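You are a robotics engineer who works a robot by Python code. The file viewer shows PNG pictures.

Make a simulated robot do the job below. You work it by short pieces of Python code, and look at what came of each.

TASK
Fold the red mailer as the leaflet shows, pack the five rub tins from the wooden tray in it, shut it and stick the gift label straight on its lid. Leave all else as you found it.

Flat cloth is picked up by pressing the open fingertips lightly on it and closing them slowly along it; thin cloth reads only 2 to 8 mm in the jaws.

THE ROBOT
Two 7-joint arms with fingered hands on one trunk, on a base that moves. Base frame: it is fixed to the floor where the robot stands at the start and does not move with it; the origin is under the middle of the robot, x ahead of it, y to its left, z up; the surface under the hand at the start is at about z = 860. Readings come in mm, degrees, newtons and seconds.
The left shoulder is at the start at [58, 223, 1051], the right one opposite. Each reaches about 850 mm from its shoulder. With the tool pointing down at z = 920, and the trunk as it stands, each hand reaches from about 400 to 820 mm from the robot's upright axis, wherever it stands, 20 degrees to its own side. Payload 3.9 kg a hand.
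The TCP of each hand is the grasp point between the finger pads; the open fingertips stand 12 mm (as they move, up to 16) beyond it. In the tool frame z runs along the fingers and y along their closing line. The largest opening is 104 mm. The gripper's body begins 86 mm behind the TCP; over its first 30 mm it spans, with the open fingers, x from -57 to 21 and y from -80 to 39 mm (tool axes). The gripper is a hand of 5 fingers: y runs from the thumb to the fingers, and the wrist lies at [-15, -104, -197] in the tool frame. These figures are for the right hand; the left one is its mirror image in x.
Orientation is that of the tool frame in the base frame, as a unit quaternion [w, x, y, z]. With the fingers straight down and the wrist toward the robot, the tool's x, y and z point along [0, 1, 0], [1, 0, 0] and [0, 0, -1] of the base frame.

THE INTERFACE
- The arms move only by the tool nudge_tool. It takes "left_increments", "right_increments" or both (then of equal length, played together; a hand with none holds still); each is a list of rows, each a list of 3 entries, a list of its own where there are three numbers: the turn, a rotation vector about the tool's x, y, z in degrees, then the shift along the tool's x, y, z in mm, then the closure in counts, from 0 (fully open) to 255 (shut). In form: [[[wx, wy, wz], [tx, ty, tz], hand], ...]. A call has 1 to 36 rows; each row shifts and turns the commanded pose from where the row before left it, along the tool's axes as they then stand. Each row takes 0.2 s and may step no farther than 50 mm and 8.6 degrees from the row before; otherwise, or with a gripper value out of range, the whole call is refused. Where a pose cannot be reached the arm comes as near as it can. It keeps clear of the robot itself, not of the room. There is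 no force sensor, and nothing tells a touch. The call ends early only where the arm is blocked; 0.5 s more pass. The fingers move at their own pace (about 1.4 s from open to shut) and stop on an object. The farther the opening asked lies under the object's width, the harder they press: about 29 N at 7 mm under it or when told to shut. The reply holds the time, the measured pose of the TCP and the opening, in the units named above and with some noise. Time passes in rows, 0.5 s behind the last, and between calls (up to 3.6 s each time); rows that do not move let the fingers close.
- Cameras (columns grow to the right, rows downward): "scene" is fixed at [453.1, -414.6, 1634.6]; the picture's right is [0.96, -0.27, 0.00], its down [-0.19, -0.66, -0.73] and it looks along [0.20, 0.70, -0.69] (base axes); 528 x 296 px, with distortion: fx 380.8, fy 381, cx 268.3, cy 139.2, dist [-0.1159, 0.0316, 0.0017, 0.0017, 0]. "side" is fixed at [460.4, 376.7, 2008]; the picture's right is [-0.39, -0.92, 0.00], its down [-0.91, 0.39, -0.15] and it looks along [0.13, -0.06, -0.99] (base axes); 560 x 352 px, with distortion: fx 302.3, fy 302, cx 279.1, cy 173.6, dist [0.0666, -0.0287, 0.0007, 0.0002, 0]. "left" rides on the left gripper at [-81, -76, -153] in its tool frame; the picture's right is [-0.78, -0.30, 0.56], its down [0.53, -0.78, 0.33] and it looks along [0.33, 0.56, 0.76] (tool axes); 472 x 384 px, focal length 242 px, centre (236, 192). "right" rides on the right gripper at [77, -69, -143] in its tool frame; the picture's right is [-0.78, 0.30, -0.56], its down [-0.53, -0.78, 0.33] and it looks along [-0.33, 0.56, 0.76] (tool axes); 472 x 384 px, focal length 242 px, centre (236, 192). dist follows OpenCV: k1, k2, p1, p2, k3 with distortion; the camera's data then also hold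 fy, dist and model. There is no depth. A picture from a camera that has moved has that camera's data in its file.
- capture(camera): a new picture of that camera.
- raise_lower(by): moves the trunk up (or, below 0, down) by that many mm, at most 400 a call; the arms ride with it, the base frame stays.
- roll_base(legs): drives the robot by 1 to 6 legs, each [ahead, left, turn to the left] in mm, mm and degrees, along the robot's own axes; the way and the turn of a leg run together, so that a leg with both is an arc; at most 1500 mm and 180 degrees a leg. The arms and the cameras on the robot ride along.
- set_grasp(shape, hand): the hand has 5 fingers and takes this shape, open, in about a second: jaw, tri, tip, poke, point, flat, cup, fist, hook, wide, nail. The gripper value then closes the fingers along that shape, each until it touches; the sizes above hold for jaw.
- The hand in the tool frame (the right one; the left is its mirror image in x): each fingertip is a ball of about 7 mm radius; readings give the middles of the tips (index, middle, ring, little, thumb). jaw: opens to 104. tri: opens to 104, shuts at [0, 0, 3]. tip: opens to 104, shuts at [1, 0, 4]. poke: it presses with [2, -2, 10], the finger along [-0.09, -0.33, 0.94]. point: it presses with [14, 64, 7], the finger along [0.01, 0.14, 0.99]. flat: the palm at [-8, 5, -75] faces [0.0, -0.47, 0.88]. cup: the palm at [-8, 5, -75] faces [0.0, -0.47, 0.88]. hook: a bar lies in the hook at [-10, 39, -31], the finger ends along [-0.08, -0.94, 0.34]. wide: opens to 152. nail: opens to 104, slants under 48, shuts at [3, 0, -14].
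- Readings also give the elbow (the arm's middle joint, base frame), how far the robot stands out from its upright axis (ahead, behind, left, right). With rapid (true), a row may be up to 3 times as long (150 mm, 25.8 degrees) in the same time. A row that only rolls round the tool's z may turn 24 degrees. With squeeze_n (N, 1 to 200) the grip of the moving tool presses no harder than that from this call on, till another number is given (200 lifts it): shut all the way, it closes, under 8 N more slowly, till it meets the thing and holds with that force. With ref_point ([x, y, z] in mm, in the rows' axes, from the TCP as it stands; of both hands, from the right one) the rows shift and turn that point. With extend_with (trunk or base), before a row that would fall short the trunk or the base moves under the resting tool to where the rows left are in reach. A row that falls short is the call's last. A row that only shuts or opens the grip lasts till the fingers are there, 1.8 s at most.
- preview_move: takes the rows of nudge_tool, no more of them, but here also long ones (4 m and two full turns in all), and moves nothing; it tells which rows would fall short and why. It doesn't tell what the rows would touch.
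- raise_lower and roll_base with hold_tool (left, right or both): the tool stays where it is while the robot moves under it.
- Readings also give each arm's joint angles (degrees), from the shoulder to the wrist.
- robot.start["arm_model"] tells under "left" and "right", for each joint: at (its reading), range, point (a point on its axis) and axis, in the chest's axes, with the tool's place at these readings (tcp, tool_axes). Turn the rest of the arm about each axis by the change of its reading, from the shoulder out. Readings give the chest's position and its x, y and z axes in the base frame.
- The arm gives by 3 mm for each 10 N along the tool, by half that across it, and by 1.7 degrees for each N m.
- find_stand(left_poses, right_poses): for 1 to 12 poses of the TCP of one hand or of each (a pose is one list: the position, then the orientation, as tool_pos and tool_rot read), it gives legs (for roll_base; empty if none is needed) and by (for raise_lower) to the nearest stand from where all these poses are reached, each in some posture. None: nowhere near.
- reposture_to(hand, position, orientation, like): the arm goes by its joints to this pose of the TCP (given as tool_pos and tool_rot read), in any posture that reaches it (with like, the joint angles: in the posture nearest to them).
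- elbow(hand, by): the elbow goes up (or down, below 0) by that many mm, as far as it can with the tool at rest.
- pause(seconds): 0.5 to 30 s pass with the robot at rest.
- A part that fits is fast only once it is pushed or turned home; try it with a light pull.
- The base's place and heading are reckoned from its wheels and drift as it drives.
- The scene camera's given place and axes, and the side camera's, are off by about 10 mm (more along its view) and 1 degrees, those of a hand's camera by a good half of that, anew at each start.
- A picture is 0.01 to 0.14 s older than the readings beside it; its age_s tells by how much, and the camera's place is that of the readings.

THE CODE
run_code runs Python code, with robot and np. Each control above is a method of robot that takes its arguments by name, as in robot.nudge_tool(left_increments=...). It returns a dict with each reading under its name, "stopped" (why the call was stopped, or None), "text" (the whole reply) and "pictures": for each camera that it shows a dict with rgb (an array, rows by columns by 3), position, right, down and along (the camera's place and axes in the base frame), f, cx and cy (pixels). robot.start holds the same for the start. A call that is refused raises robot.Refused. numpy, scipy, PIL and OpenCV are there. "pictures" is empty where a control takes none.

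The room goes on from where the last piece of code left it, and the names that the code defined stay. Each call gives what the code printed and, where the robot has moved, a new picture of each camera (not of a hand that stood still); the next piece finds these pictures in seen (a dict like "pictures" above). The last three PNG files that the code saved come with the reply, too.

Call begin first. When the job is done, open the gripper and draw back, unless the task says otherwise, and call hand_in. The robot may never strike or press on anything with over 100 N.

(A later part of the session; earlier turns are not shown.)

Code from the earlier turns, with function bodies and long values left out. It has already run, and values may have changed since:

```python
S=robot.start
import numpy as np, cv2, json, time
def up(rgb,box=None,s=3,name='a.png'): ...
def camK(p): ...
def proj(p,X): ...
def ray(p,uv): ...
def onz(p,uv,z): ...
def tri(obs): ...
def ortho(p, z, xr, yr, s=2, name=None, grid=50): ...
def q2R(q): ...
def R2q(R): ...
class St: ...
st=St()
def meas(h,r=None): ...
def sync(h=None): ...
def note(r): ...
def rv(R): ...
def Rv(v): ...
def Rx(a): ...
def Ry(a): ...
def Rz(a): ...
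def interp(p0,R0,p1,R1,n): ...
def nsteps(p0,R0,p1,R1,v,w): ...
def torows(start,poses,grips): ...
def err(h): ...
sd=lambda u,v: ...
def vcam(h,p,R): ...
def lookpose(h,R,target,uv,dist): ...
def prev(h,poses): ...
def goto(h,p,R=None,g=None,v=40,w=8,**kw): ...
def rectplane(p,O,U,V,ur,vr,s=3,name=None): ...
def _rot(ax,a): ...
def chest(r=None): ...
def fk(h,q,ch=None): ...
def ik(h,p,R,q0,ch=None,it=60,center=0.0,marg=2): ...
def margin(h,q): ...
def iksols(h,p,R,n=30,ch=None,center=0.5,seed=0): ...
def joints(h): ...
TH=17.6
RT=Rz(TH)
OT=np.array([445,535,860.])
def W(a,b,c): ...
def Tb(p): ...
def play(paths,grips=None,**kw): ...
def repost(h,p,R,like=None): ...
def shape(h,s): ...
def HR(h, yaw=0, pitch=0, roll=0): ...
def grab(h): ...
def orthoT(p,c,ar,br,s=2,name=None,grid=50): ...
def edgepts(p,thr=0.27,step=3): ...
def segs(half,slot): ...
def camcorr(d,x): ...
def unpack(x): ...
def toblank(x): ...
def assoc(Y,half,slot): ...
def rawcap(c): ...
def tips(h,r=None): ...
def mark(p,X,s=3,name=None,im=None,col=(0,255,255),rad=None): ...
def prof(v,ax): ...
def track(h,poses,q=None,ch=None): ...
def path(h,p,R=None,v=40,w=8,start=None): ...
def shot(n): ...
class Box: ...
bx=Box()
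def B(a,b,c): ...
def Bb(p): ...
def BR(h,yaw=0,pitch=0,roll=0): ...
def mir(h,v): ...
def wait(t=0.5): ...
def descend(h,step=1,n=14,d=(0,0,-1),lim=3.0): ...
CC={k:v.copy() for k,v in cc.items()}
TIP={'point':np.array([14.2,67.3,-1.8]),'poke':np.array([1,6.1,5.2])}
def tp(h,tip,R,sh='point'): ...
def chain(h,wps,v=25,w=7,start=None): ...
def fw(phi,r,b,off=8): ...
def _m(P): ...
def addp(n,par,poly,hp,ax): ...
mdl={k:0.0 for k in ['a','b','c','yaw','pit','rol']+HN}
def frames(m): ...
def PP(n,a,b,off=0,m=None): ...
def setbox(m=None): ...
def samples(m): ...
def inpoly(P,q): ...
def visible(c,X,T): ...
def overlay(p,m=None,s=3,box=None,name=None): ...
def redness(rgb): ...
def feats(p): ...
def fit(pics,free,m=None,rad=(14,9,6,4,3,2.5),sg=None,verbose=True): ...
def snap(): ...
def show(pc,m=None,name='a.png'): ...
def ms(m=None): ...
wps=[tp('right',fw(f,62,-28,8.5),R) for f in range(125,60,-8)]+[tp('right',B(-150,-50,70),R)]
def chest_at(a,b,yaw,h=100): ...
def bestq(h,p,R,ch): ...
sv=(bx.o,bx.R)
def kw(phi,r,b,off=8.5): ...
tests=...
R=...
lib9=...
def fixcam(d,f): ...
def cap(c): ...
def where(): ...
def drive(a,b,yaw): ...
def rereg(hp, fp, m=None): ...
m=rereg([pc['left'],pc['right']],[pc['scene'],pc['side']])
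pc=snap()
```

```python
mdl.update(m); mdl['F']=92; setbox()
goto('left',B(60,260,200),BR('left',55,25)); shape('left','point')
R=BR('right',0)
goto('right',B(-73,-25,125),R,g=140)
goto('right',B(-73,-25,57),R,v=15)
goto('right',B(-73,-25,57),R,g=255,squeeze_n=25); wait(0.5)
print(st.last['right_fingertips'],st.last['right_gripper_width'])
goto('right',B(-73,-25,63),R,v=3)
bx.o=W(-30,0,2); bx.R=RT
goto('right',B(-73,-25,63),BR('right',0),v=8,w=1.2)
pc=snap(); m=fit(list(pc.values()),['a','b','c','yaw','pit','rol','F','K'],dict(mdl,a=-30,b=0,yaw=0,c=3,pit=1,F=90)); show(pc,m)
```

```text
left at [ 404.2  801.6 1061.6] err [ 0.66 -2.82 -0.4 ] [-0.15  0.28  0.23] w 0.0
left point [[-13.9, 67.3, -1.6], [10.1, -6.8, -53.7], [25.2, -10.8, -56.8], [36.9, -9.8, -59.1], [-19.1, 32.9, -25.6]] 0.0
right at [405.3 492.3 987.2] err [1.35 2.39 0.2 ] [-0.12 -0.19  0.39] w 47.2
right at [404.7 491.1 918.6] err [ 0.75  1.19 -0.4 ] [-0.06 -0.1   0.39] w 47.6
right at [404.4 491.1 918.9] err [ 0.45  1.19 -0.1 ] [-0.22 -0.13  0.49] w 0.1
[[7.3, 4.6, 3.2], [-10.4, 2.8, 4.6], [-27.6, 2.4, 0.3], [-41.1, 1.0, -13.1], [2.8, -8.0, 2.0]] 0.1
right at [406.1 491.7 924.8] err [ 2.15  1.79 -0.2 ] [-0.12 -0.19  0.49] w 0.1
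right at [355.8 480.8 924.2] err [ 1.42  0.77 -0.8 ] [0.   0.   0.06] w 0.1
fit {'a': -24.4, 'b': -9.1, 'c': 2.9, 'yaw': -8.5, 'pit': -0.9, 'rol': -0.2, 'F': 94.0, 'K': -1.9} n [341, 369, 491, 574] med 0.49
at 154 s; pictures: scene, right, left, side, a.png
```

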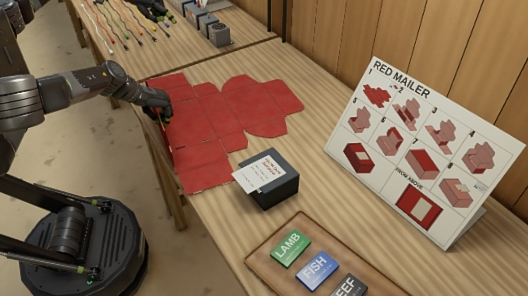

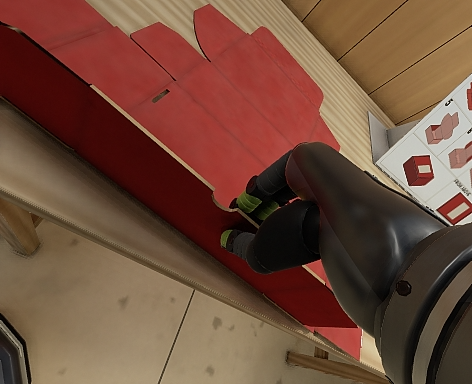

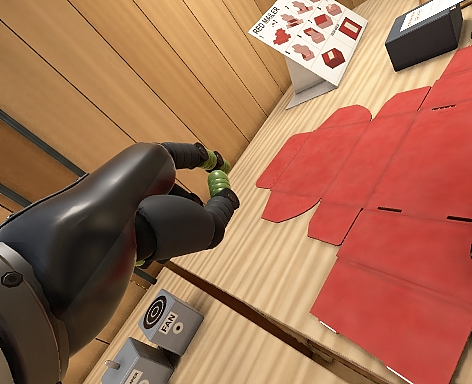

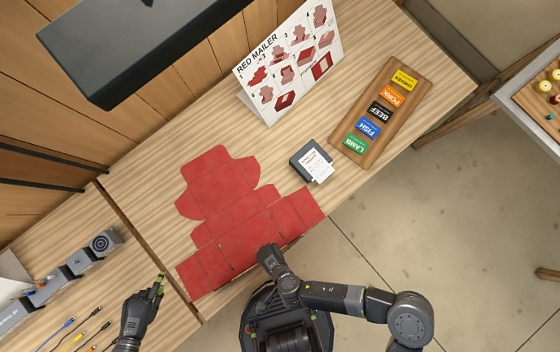

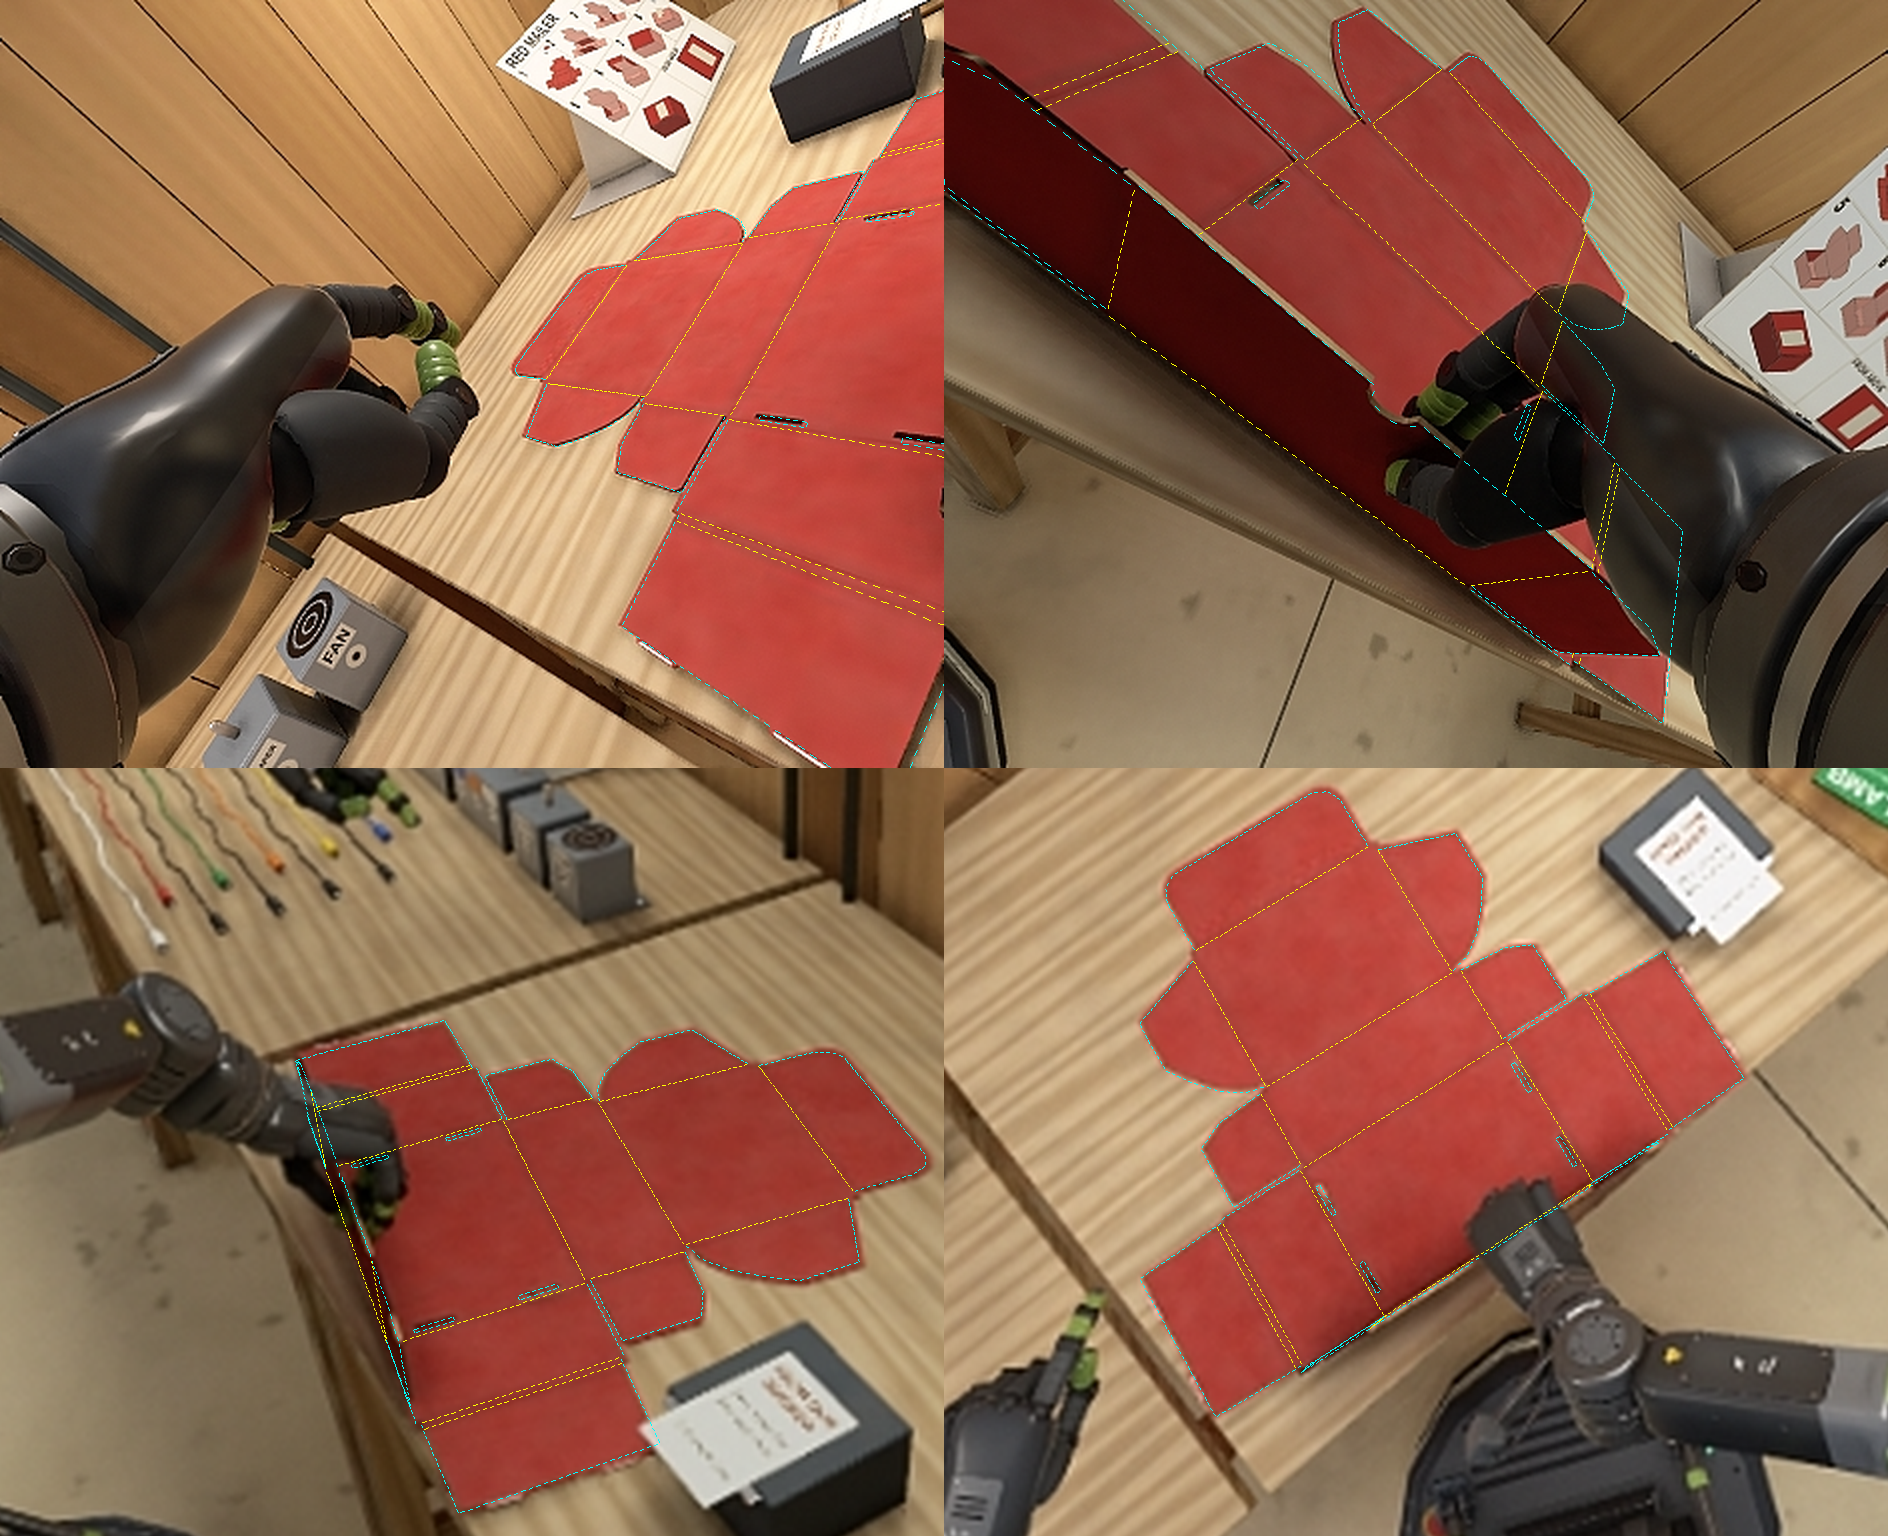

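```python
def Tm(m): return frames(m)['base']
def carry(h,m0,m1,grip=None):
    # tool pose that takes the held box from pose m0 to m1
    (Ra,ta),(Rb,tb)=Tm(m0),Tm(m1); p,R=grip or st.cmd[h]; Q=Rb@Ra.T
    return tb+Q@(p-ta),Q@R
mdl.update(m); m0=dict(mdl,pit=0,rol=0,c=6)
m1=dict(m0,a=-30,b=0,yaw=0)
p,R=carry('right',m0,m1); goto('right',p,R,v=6,w=1.2)
flat_grip=st.cmd['right']; mflat=dict(m1)
p2=p+[0,0,45]; R2=RT@Ry(-17)@RT.T@R
print(prev('right',[(p2,R2)])[:120])
goto('right',p2,R2,v=5,w=2)
pc=snap()
best=None
for c0,pt in [(45,0),(55,-6),(35,6)]:
    m=fit(list(pc.values()),['a','b','c','yaw','pit','rol','F','K','L'],dict(m1,a=-15,c=c0,pit=pt,F=85,K=-3))
show(pc,m)
```

```text
right at [354.2 476.6 923.6] err [ 1.34 -0.48 -1.4 ] [-0.04  0.16  0.16] w 0.1
every row is in reach
right fingertips at the last pose, as now bent (base frame): [[357.0, 487.0, 967.0], [361.0, 469.0
right at [353.7 477.1 970. ] err [0.84 0.02 0.  ] [-0.05  0.02 -0.06] w 0.1
fit {'a': -19.4, 'b': -10.6, 'c': 40.8, 'yaw': -7.0, 'pit': 5.8, 'rol': -0.7, 'F': 81.2, 'K': -1.4, 'L': 1.8} n [364, 349, 490, 513] med 0.48
fit {'a': -20.4, 'b': -10.6, 'c': 41.6, 'yaw': -6.8, 'pit': 5.9, 'rol': -0.8, 'F': 81.0, 'K': -2.1, 'L': 22.4} n [236, 278, 383, 490] med 0.51
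fit {'a': -19.4, 'b': -10.6, 'c': 40.8, 'yaw': -7.0, 'pit': 5.8, 'rol': -0.8, 'F': 81.2, 'K': -1.6, 'L': 2.0} n [364, 349, 493, 514] med 0.47
at 159 s; pictures: scene, right, side, a.png
```

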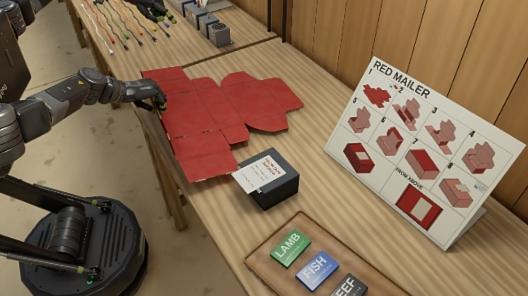

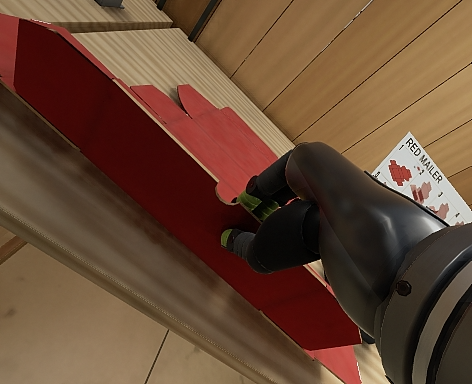

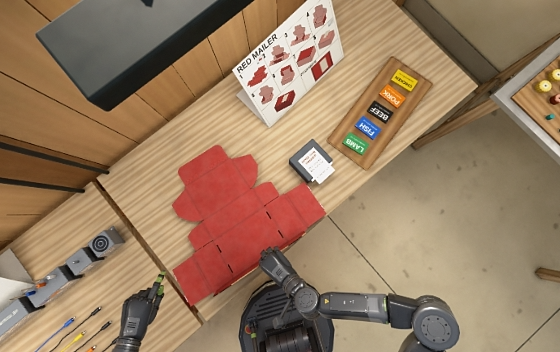

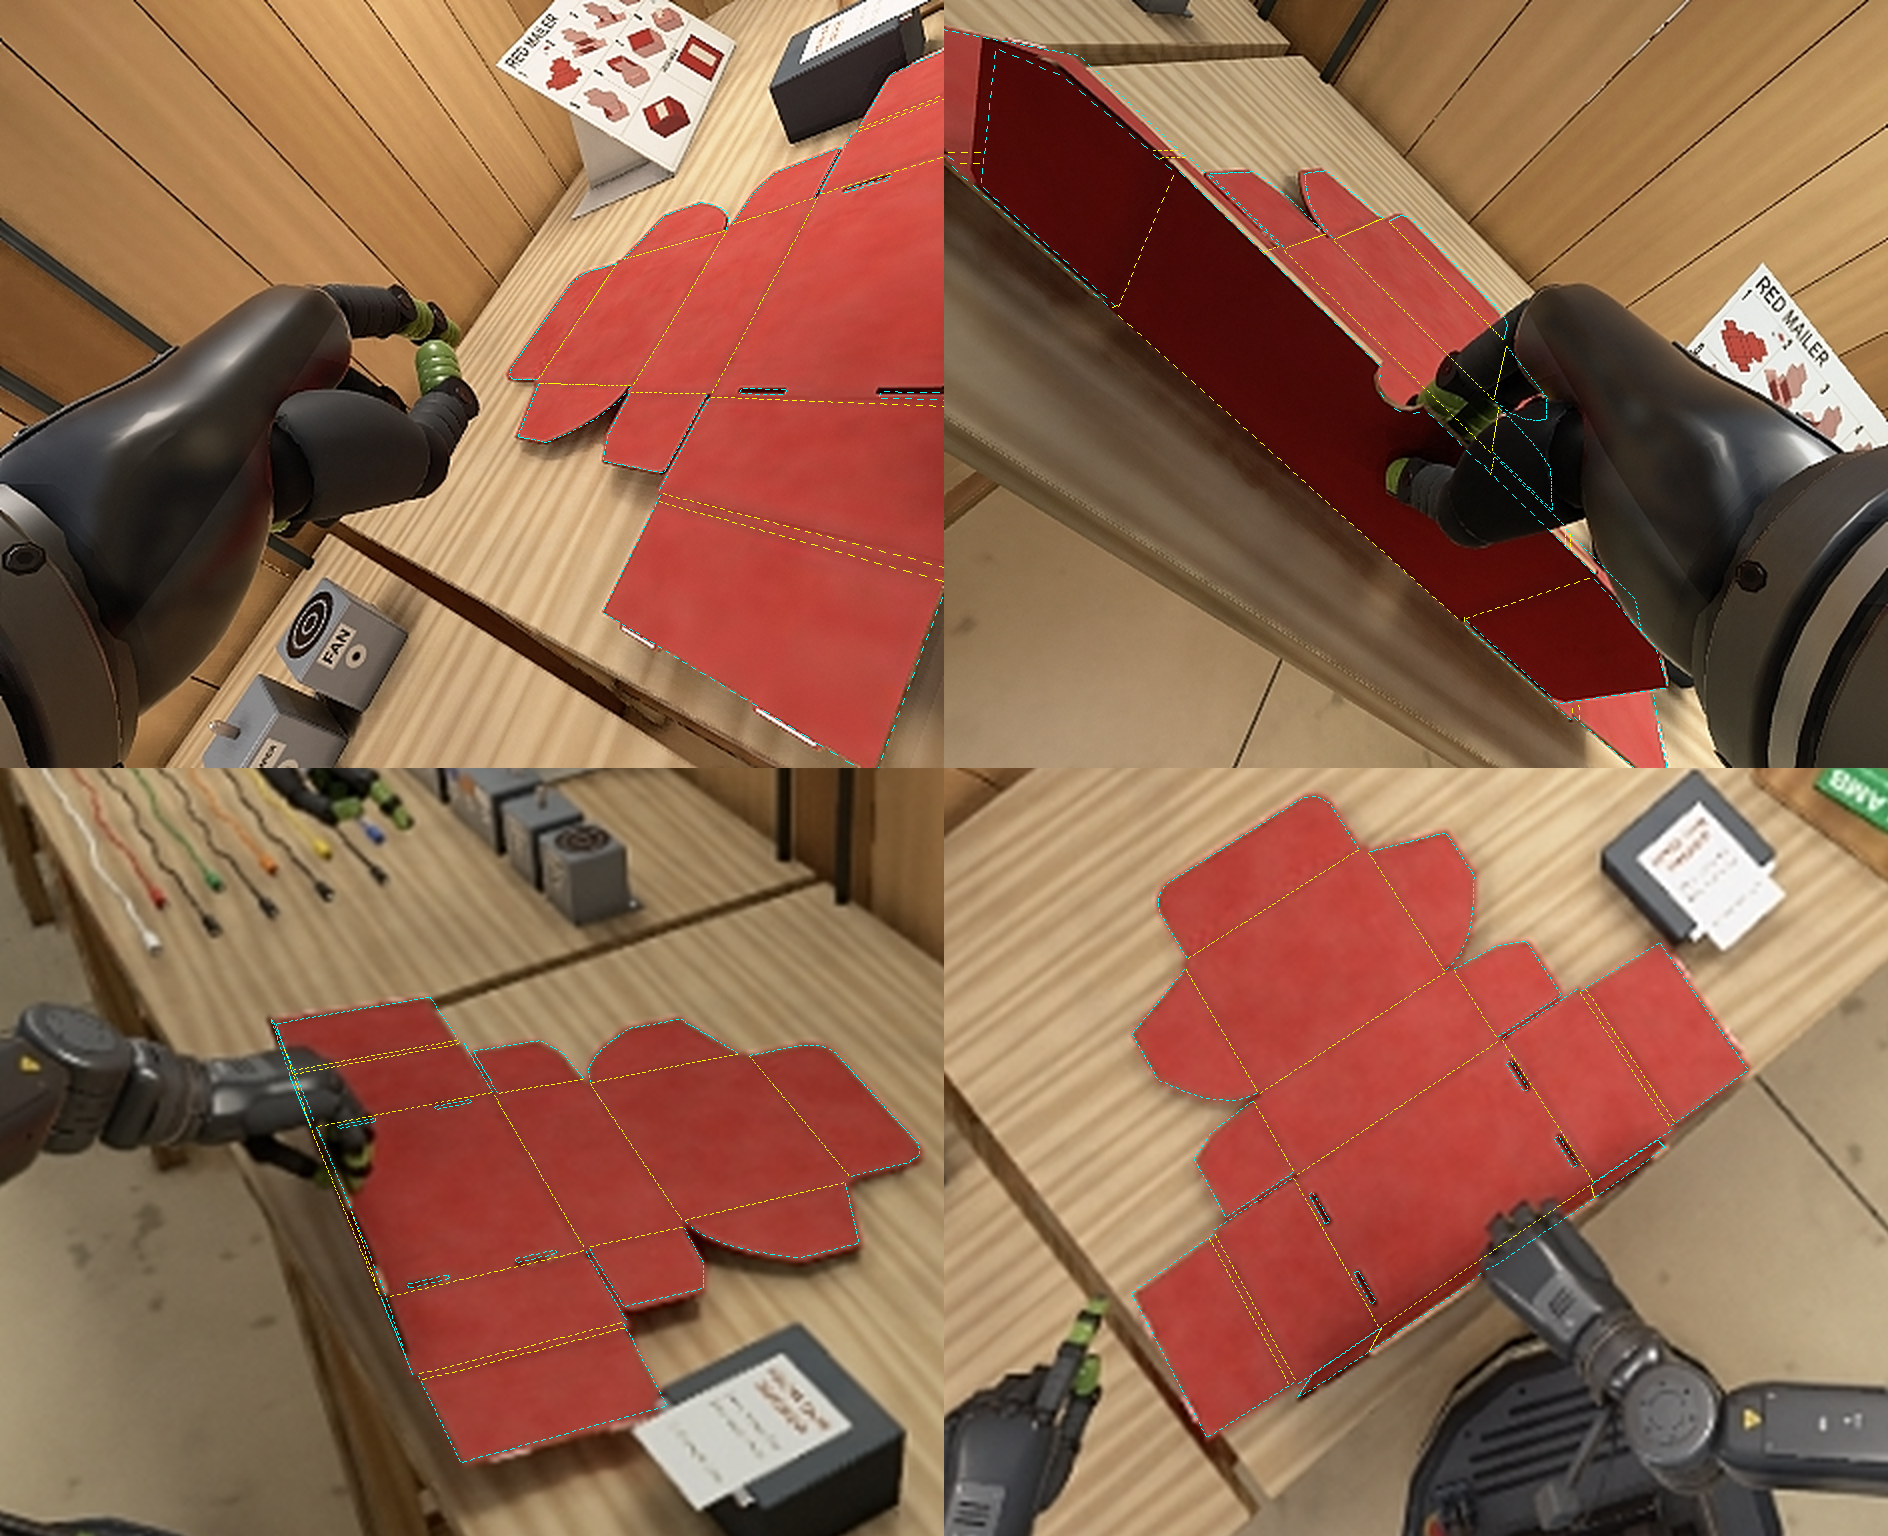

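```python
mdl.update(m)
p,R=st.cmd['right']; goto('right',p+[0,0,65]+RT@[8,0,0],R,v=8)
TIP['point']=mir('left',np.array(st.last['left_fingertips'][0])); print(TIP)
bx.o=W(-20,-10,2); bx.R=RT@Rz(-7)
Rl=BR('left',62,35)
wps=[tp('left',B(205,215,120),Rl),tp('left',B(215,205,30),Rl)]
print(track('left',chain('left',wps)),prev('left',wps)[:100])
p_,R_=wps[-1]
for n,v in dict(wrist=[-15,-104,-197],cam=[77,-69,-143],little=[-58,20,-70],heel=[-55,-50,-120]).items(): print(n,Tb(p_+R_@mir('left',v)))
play({'left':chain('left',wps,v=30)})
pc=snap()
m=fit(list(pc.values()),['a','b','c','yaw','pit','rol','F','K','L'],dict(mdl,a=-17,c=96,pit=14,F=78,K=-1.5))
show(pc,m); print(Bb(PP('Wl',225,165,m=m)),Bb(PP('Wl',225,140,m=m)),Bb(tips('left')))
```

```text
right at [ 360.3  480.4 1033.5] err [-0.18  0.9  -1.5 ] [-0.14  0.08 -0.07] w 0.1
{'point': array([14. , 62.7,  0. ]), 'poke': array([1. , 6.1, 5.2])}
(np.float64(0.034600266143848514), 26.728585679958897, array([ 48.21,  26.54,  -7.07,  44.34,  92.09, -60.57, -78.07])) every row is in reach
left fingertips at the last pose, as now bent (base frame): [[604.0, 760.0, 89
wrist [156.02 410.64  97.76]
cam [ 91.51 321.98  73.6 ]
little [258.67 263.21  64.85]
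heel [225.05 342.44  65.66]
fit {'a': -16.8, 'b': -10.1, 'c': 93.0, 'yaw': -4.6, 'pit': 13.8, 'rol': -0.3, 'F': 75.4, 'K': -2.0, 'L': 2.2} n [107, 291, 482, 557] med 0.29
[213.51 174.43  35.8 ] [214.61 149.46  35.94] [[216.5  204.17  30.19]
 [195.01 295.61  38.03]
 [205.29 306.1   40.37]
 [215.22 314.91  43.27]
 [193.66 238.47  32.9 ]]
at 164 s; pictures: scene, right, left, side, a.png
```

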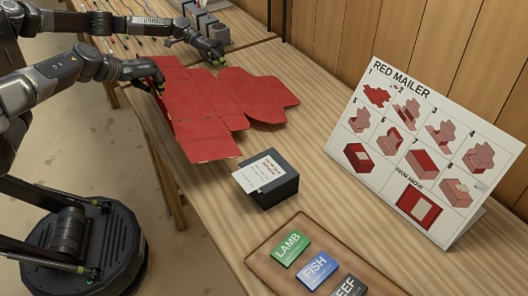

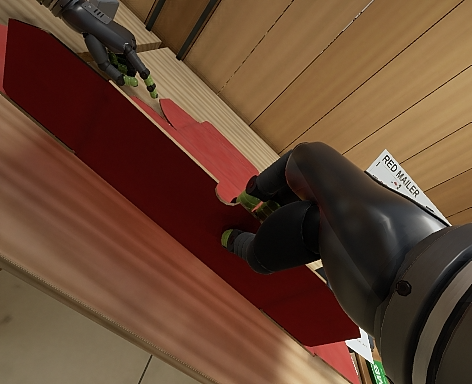

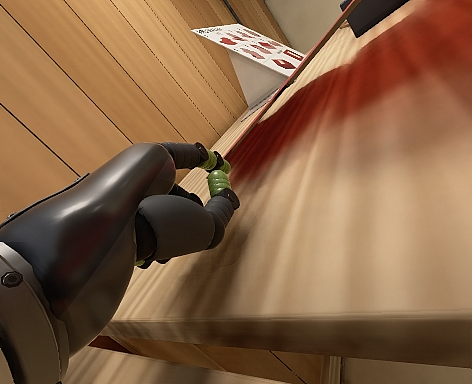

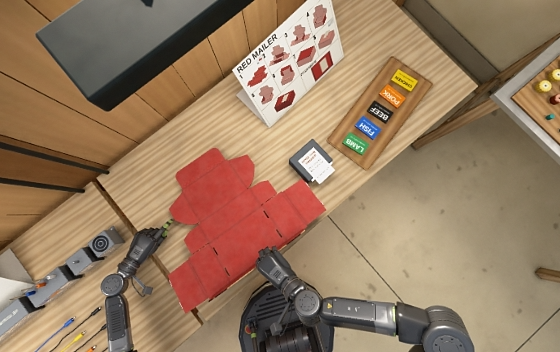

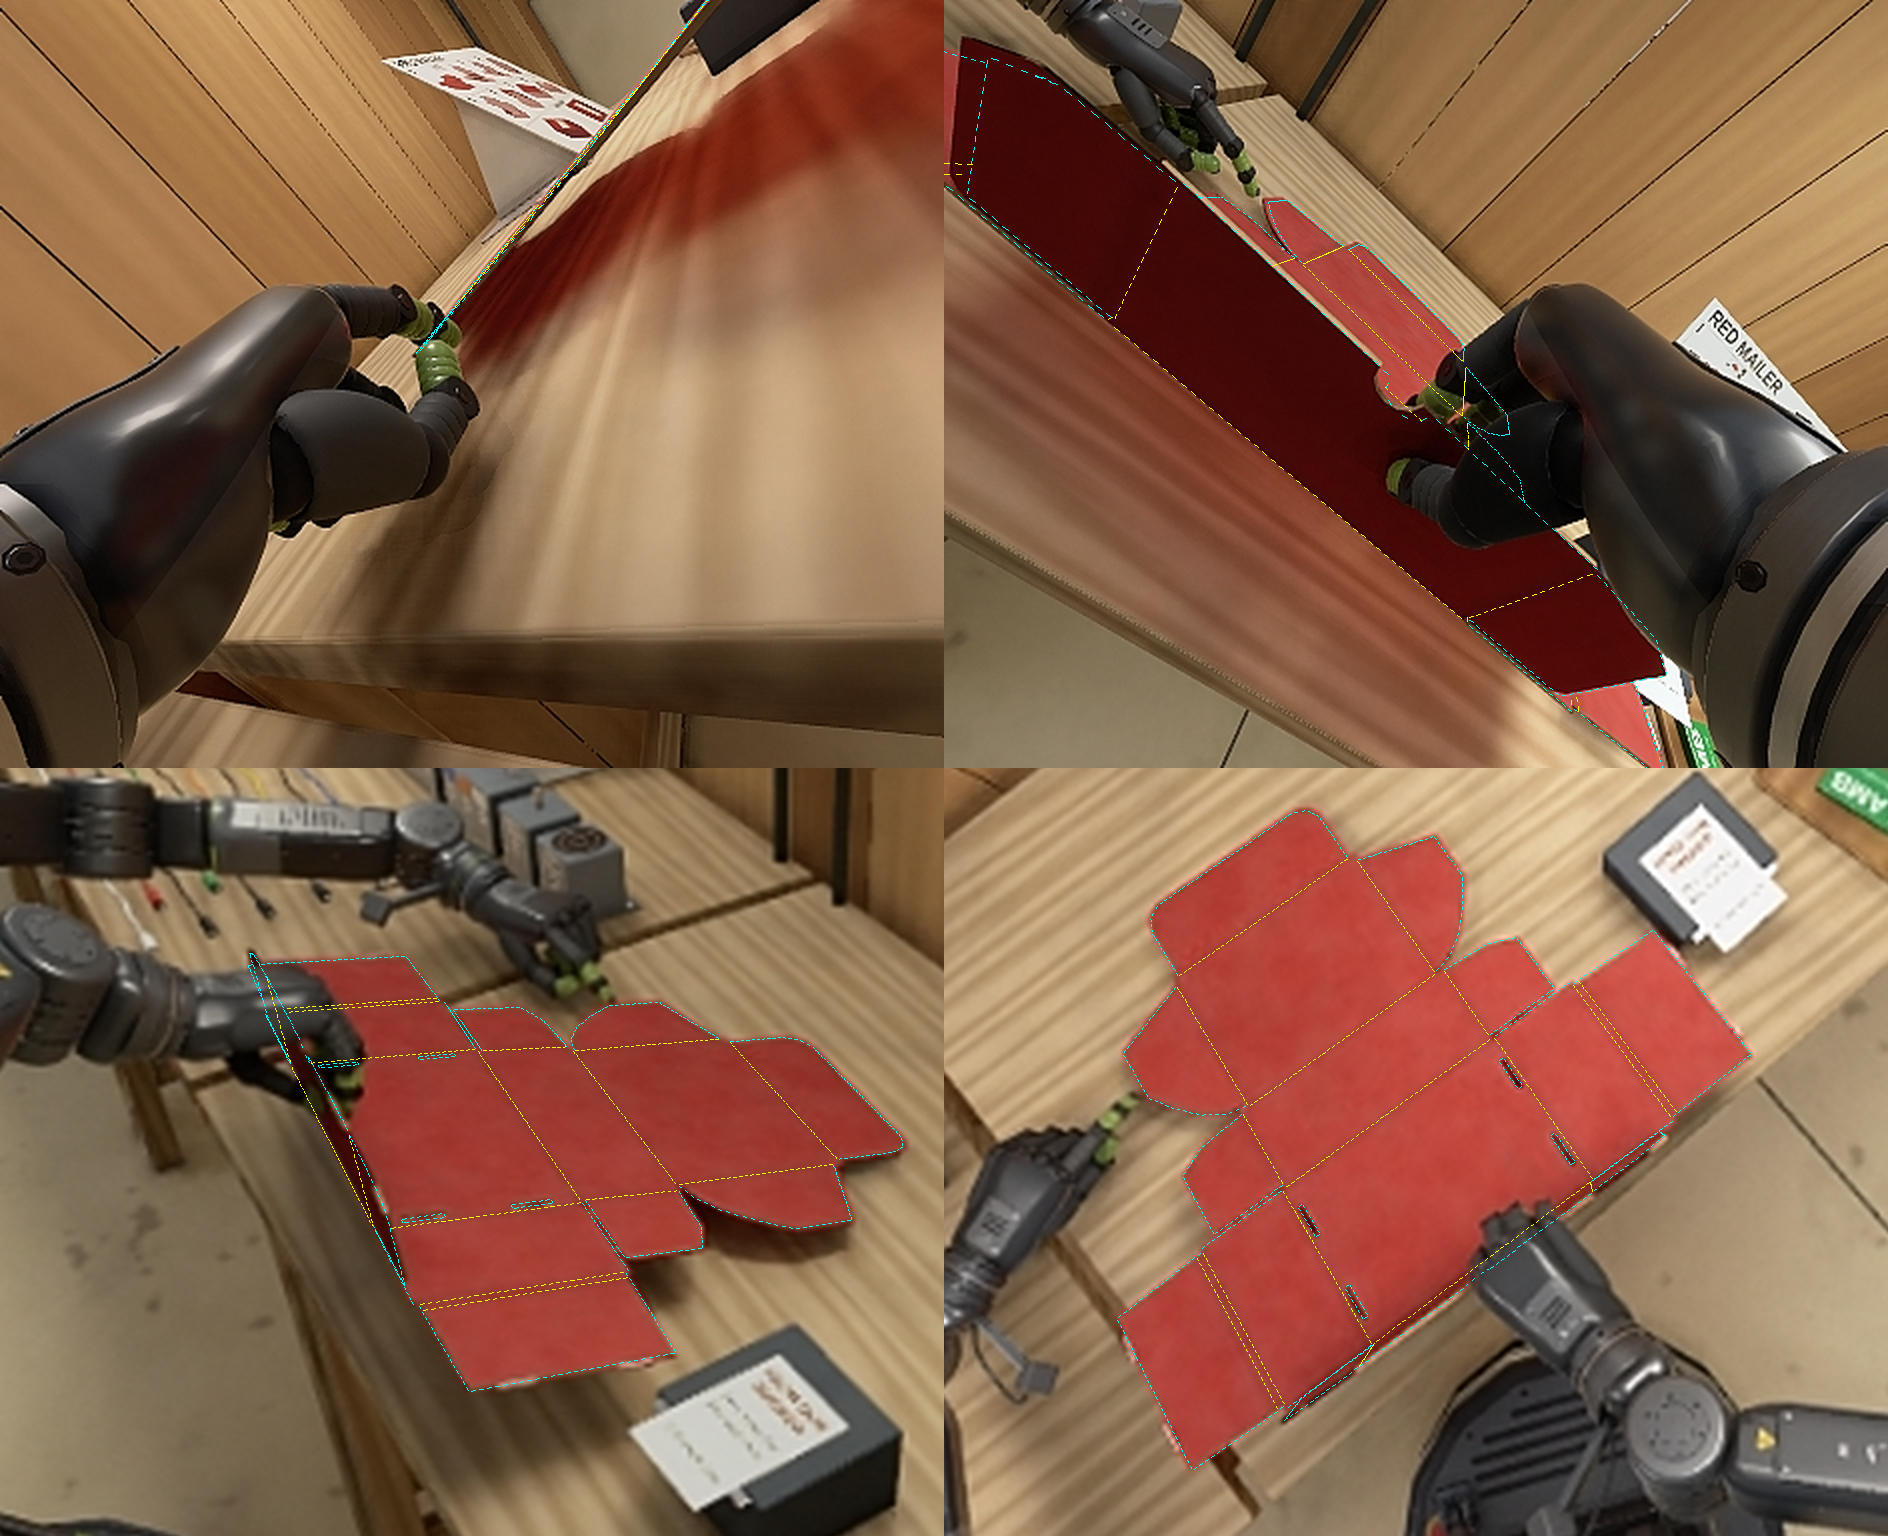

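```python
mdl.update(m)
Rl=BR('left',65,38)
play({'left':chain('left',[tp('left',B(212,198,13),Rl),tp('left',B(220,152,12),Rl),tp('left',B(222,152,20),Rl)],v=6,w=2)})
print(Bb(tips('left'))[0],err('left'))
p,R=flat_grip
goto('right',p+[0,0,-5],R,v=7,w=2)
pc=snap()
m=fit(list(pc.values()),['a','b','c','yaw','pit','rol','F','K','L','Wl'],dict(mdl,a=-28,c=6,pit=-5,rol=2,F=93,K=0,L=0,yaw=-4))
show(pc,m); print(Bb(PP('Wl',225,165,m=m)),Bb(tips('left'))[0])
```

```text
[223.08 152.55  18.17] (array([ 1.27, -0.39, -1.  ]), array([-0.11, -0.05,  0.11]))
right at [352.3 475.8 919.6] err [-0.56 -1.28 -0.4 ] [-0.13  0.22  0.01] w 0.1
fit {'a': -23.6, 'b': -14.3, 'c': 8.4, 'yaw': -9.1, 'pit': -7.0, 'rol': 0.2, 'F': 95.0, 'K': -0.5, 'L': 1.0, 'Wl': 2.2} n [155, 403, 494, 557] med 0.5
[225.87 151.9   38.76] [223.66 151.07  18.23]
at 172 s; pictures: scene, right, left, side, a.png
```

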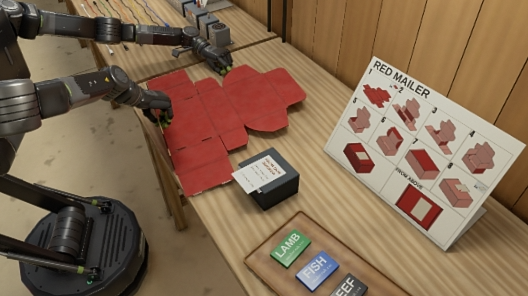

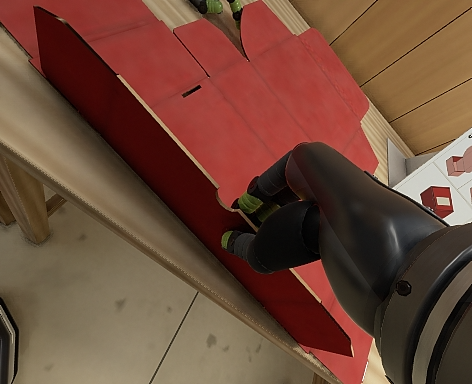

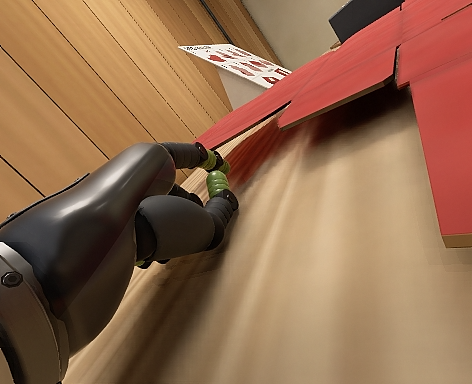

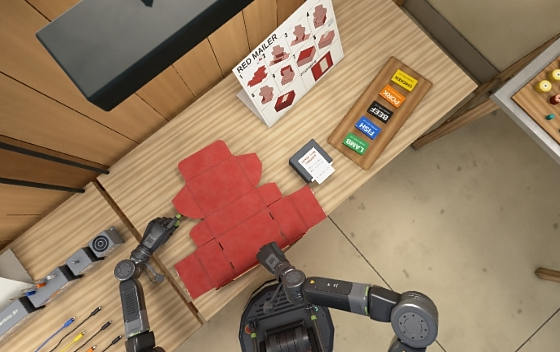

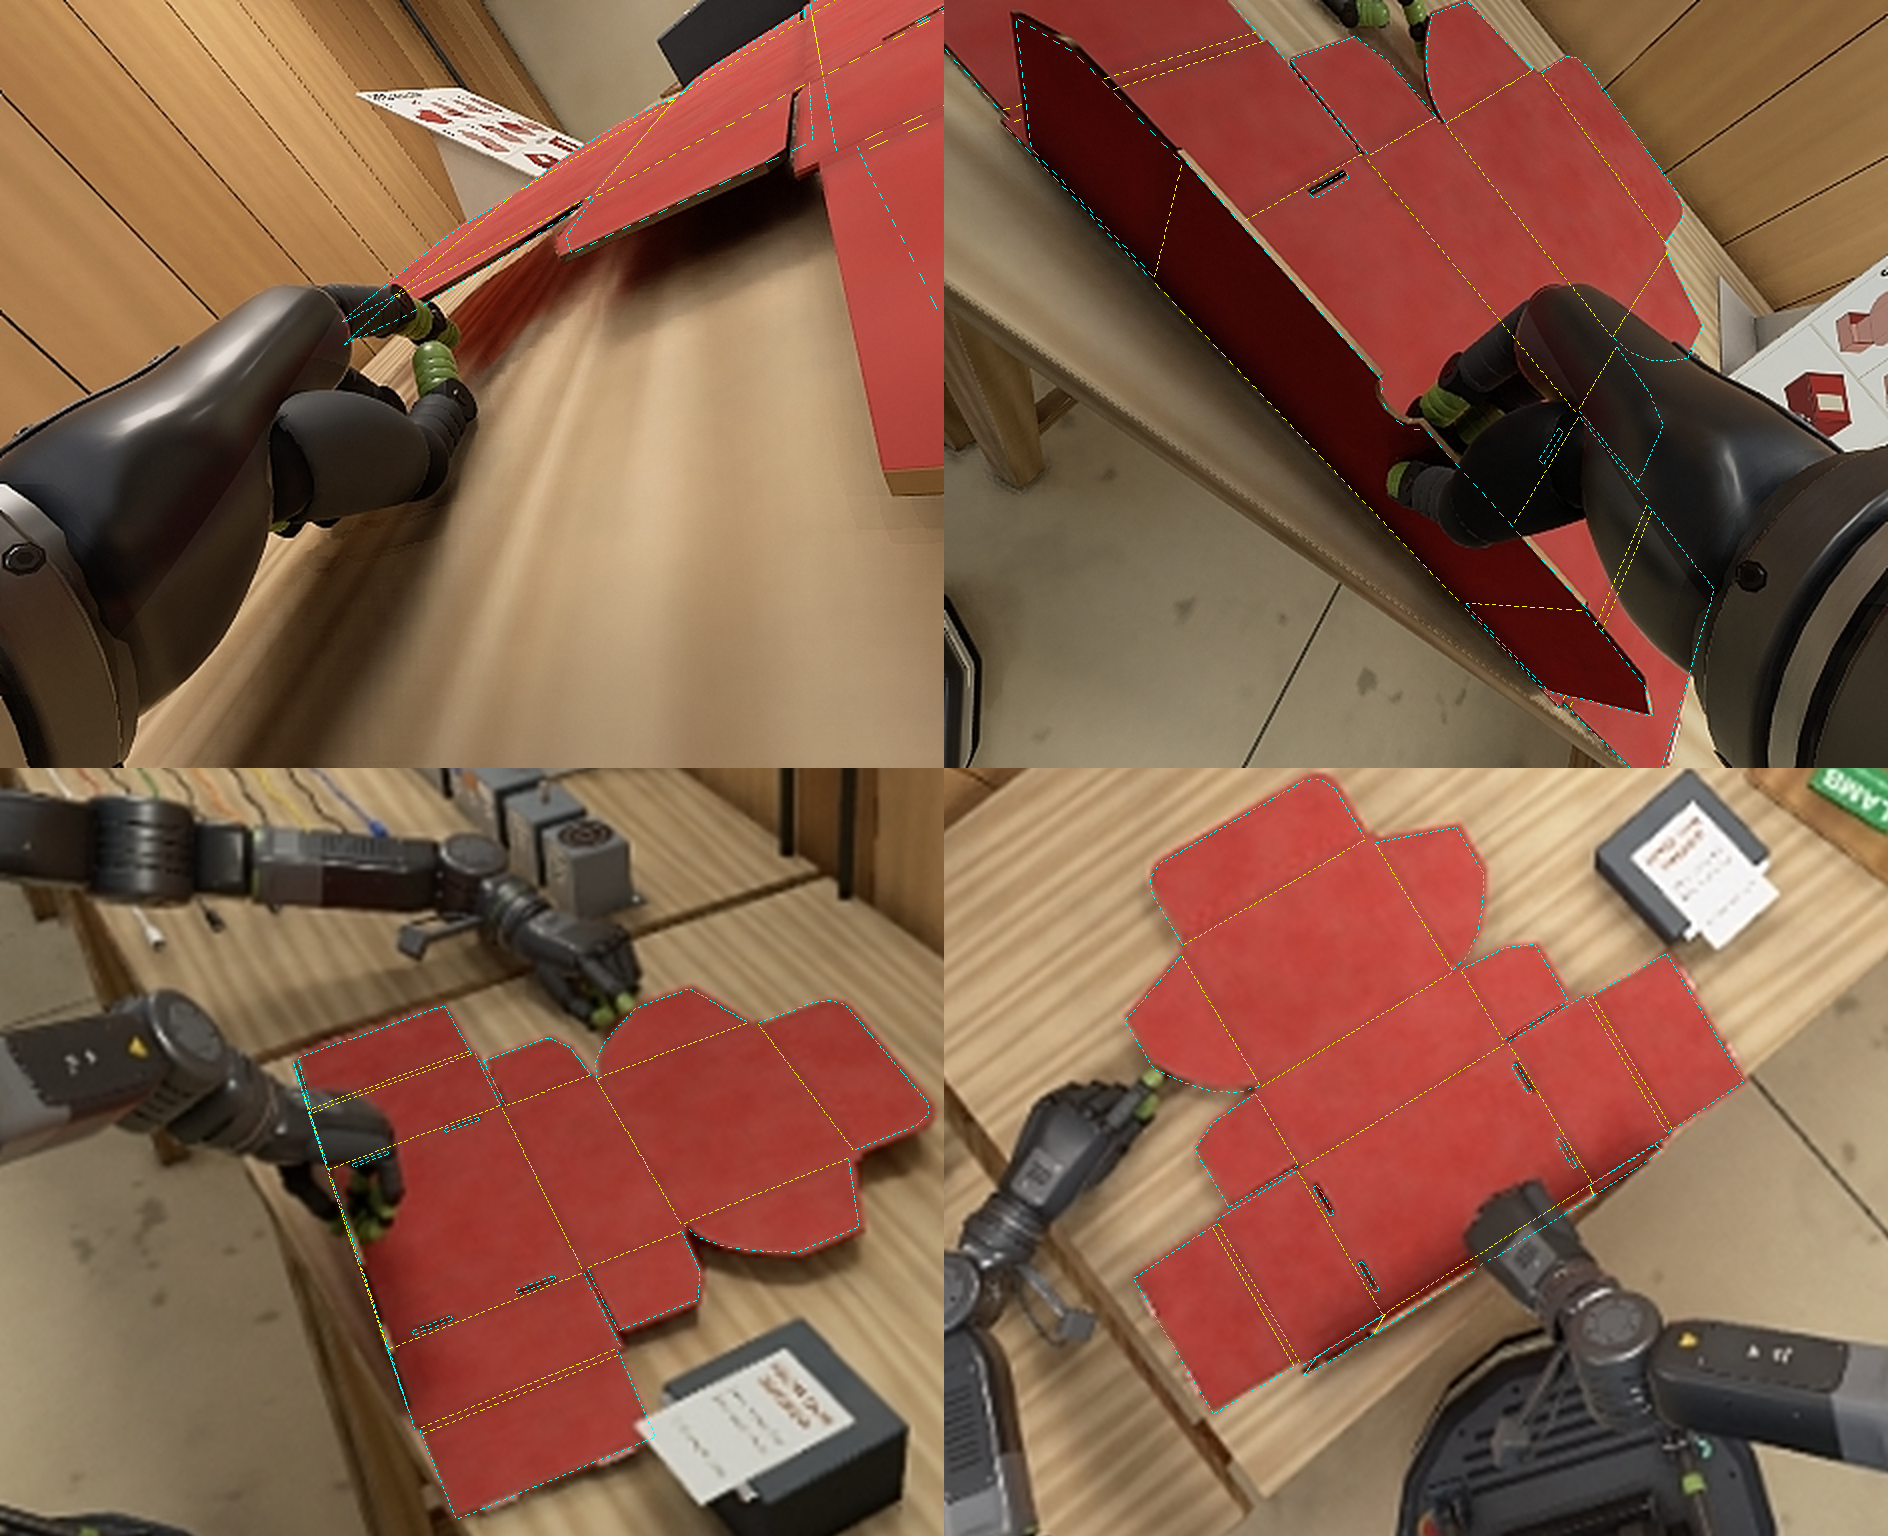

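```python
mdl.update(m)
p,R=st.cmd['right']; goto('right',p+[0,0,-4],R,v=2)
bx.o=W(m['a'],m['b'],2); bx.R=RT@Rz(m['yaw']); t=Bb(tips('left'))[0]; print(t)
Rl=BR('left',72,42)
play({'left':chain('left',[tp('left',B(232,140,20),Rl)],v=3,w=1.2)})
print(Bb(tips('left')),err('left'))
pc=snap()
m=fit(list(pc.values()),['a','b','c','yaw','pit','rol','F','K','L','Wl','Sl','Sr'],dict(mdl))
show(pc,m); print(Bb(PP('Wl',232,170,m=m)),Bb(tips('left'))[0])
```

```text
right at [352.9 478.6 918.5] err [0.04 1.52 2.5 ] [-0.1   0.06 -0.09] w 0.1
[219.62 164.81  19.93]
MSG ['left hand out of reach, approached as far as the arm can: row 4 (row 4: the arm is stretched; short by 3.0 mm and 1.0 degrees)']
{'left': (array([-19.63,  15.3 ,   3.15]), array([2.4 , 1.78, 6.79]))}
Traceback (most recent call last):
  File "code33", line 6, in <module>
    play({'left':chain('left',[tp('left',B(232,140,20),Rl)],v=3,w=1.2)})
    ~~~~^^^^^^^^^^^^^^^^^^^^^^^^^^^^^^^^^^^^^^^^^^^^^^^^^^^^^^^^^^^^^^^^
RuntimeError: move ended short
at 176 s; pictures: scene, left, side
```

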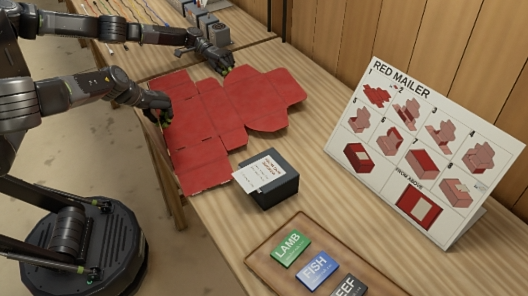

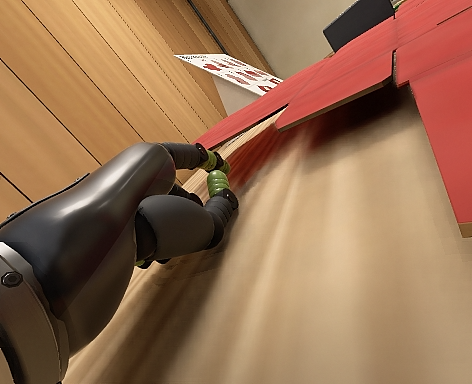

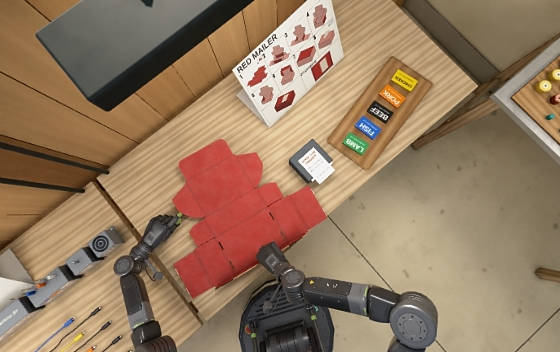

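```python
tests=[('left',tp('left',B(232,140,20),BR('left',68,40))),('left',tp('left',kw(50,160,140),BR('left',70,35))),('left',tp('left',kw(95,160,140),BR('left',80,35))),
('left',tp('left',kw(60,62,85),BR('left',102,35))),('left',tp('left',kw(128,62,85),BR('left',102,35))),
('right',st.cmd['right']),('right',(B(-75,0,120),BR('right',0,0))),('right',(B(-20,20,10),BR('right',5)))]
for stand in [(-521,225,-24,100),(-521,225,-24,30),(-490,240,-30,100),(-480,280,-35,100),(-470,260,-35,100),(-490,260,-35,50),(-460,300,-40,100)]:
    ch=chest_at(*stand); out=[]
    for h,(p,R) in tests:
        q=bestq(h,p,R,ch); out.append(None if q is None else (round(margin(h,q)),round(q[3])))
    print(stand,out)
print(joints('left'),joints('right'),st.last['trunk travel left (down, up)'],where())
```

```text
(-521, 225, -24, 100) [None, (50, 52), (51, 81), None, (30, 45), (33, 111), (32, 112), (44, 96)]
(-521, 225, -24, 30) [(36, 38), (53, 66), (51, 89), (18, 20), (33, 63), (27, 117), (30, 114), (40, 104)]
(-490, 240, -30, 100) [(38, 40), (61, 71), (49, 95), (28, 30), (37, 65), (32, 112), (30, 114), (44, 98)]
(-480, 280, -35, 100) [(48, 50), (65, 78), (44, 100), (33, 41), (42, 71), (37, 107), (33, 111), (43, 95)]
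(-470, 260, -35, 100) [(52, 56), (62, 82), (41, 103), (34, 49), (43, 76), (33, 111), (30, 114), (42, 98)]
(-490, 260, -35, 50) [(57, 62), (61, 83), (41, 103), (33, 54), (41, 80), (33, 111), (33, 111), (41, 99)]
(-460, 300, -40, 100) [(55, 63), (57, 87), (37, 107), (38, 56), (48, 80), (39, 105), (35, 109), (41, 94)]
[  67.3   20.8  -50.7   10.   141.   -60.8 -103.4] [ 114.5   30.6 -125.6  110.2   62.9  -37.2   63.6] [-277.0, 114.0] [-520.78  224.89  -24.3 ]
at 176 s; pictures: none, as the robot has not moved
```

```python
sd0=camcorr(S['pictures']['side'],CC['side'])
for z in (150,250,330):
    print(z,onz(sd0,[[325,258],[361,222],[400,232],[421,270]],z)[:,:2].round().tolist())
sc_=cap('scene'); up(sc_['rgb'],(0,60,264,296),4,'a.png')
print(Tb(onz(sc_,[[181,229],[186,226]],0)), st.last['stands out'])
```

```text
150 [[143.0, 234.0], [252.0, -49.0], [112.0, -236.0], [-126.0, -250.0]]
250 [[161.0, 242.0], [263.0, -26.0], [132.0, -202.0], [-93.0, -216.0]]
330 [[175.0, 249.0], [273.0, -7.0], [147.0, -175.0], [-68.0, -188.0]]
[[ -82.61  238.   -860.  ]
 [ -53.63  240.81 -860.  ]] [738.0, 380.0, 462.0, 451.0]
at 176 s; pictures: a.png
```

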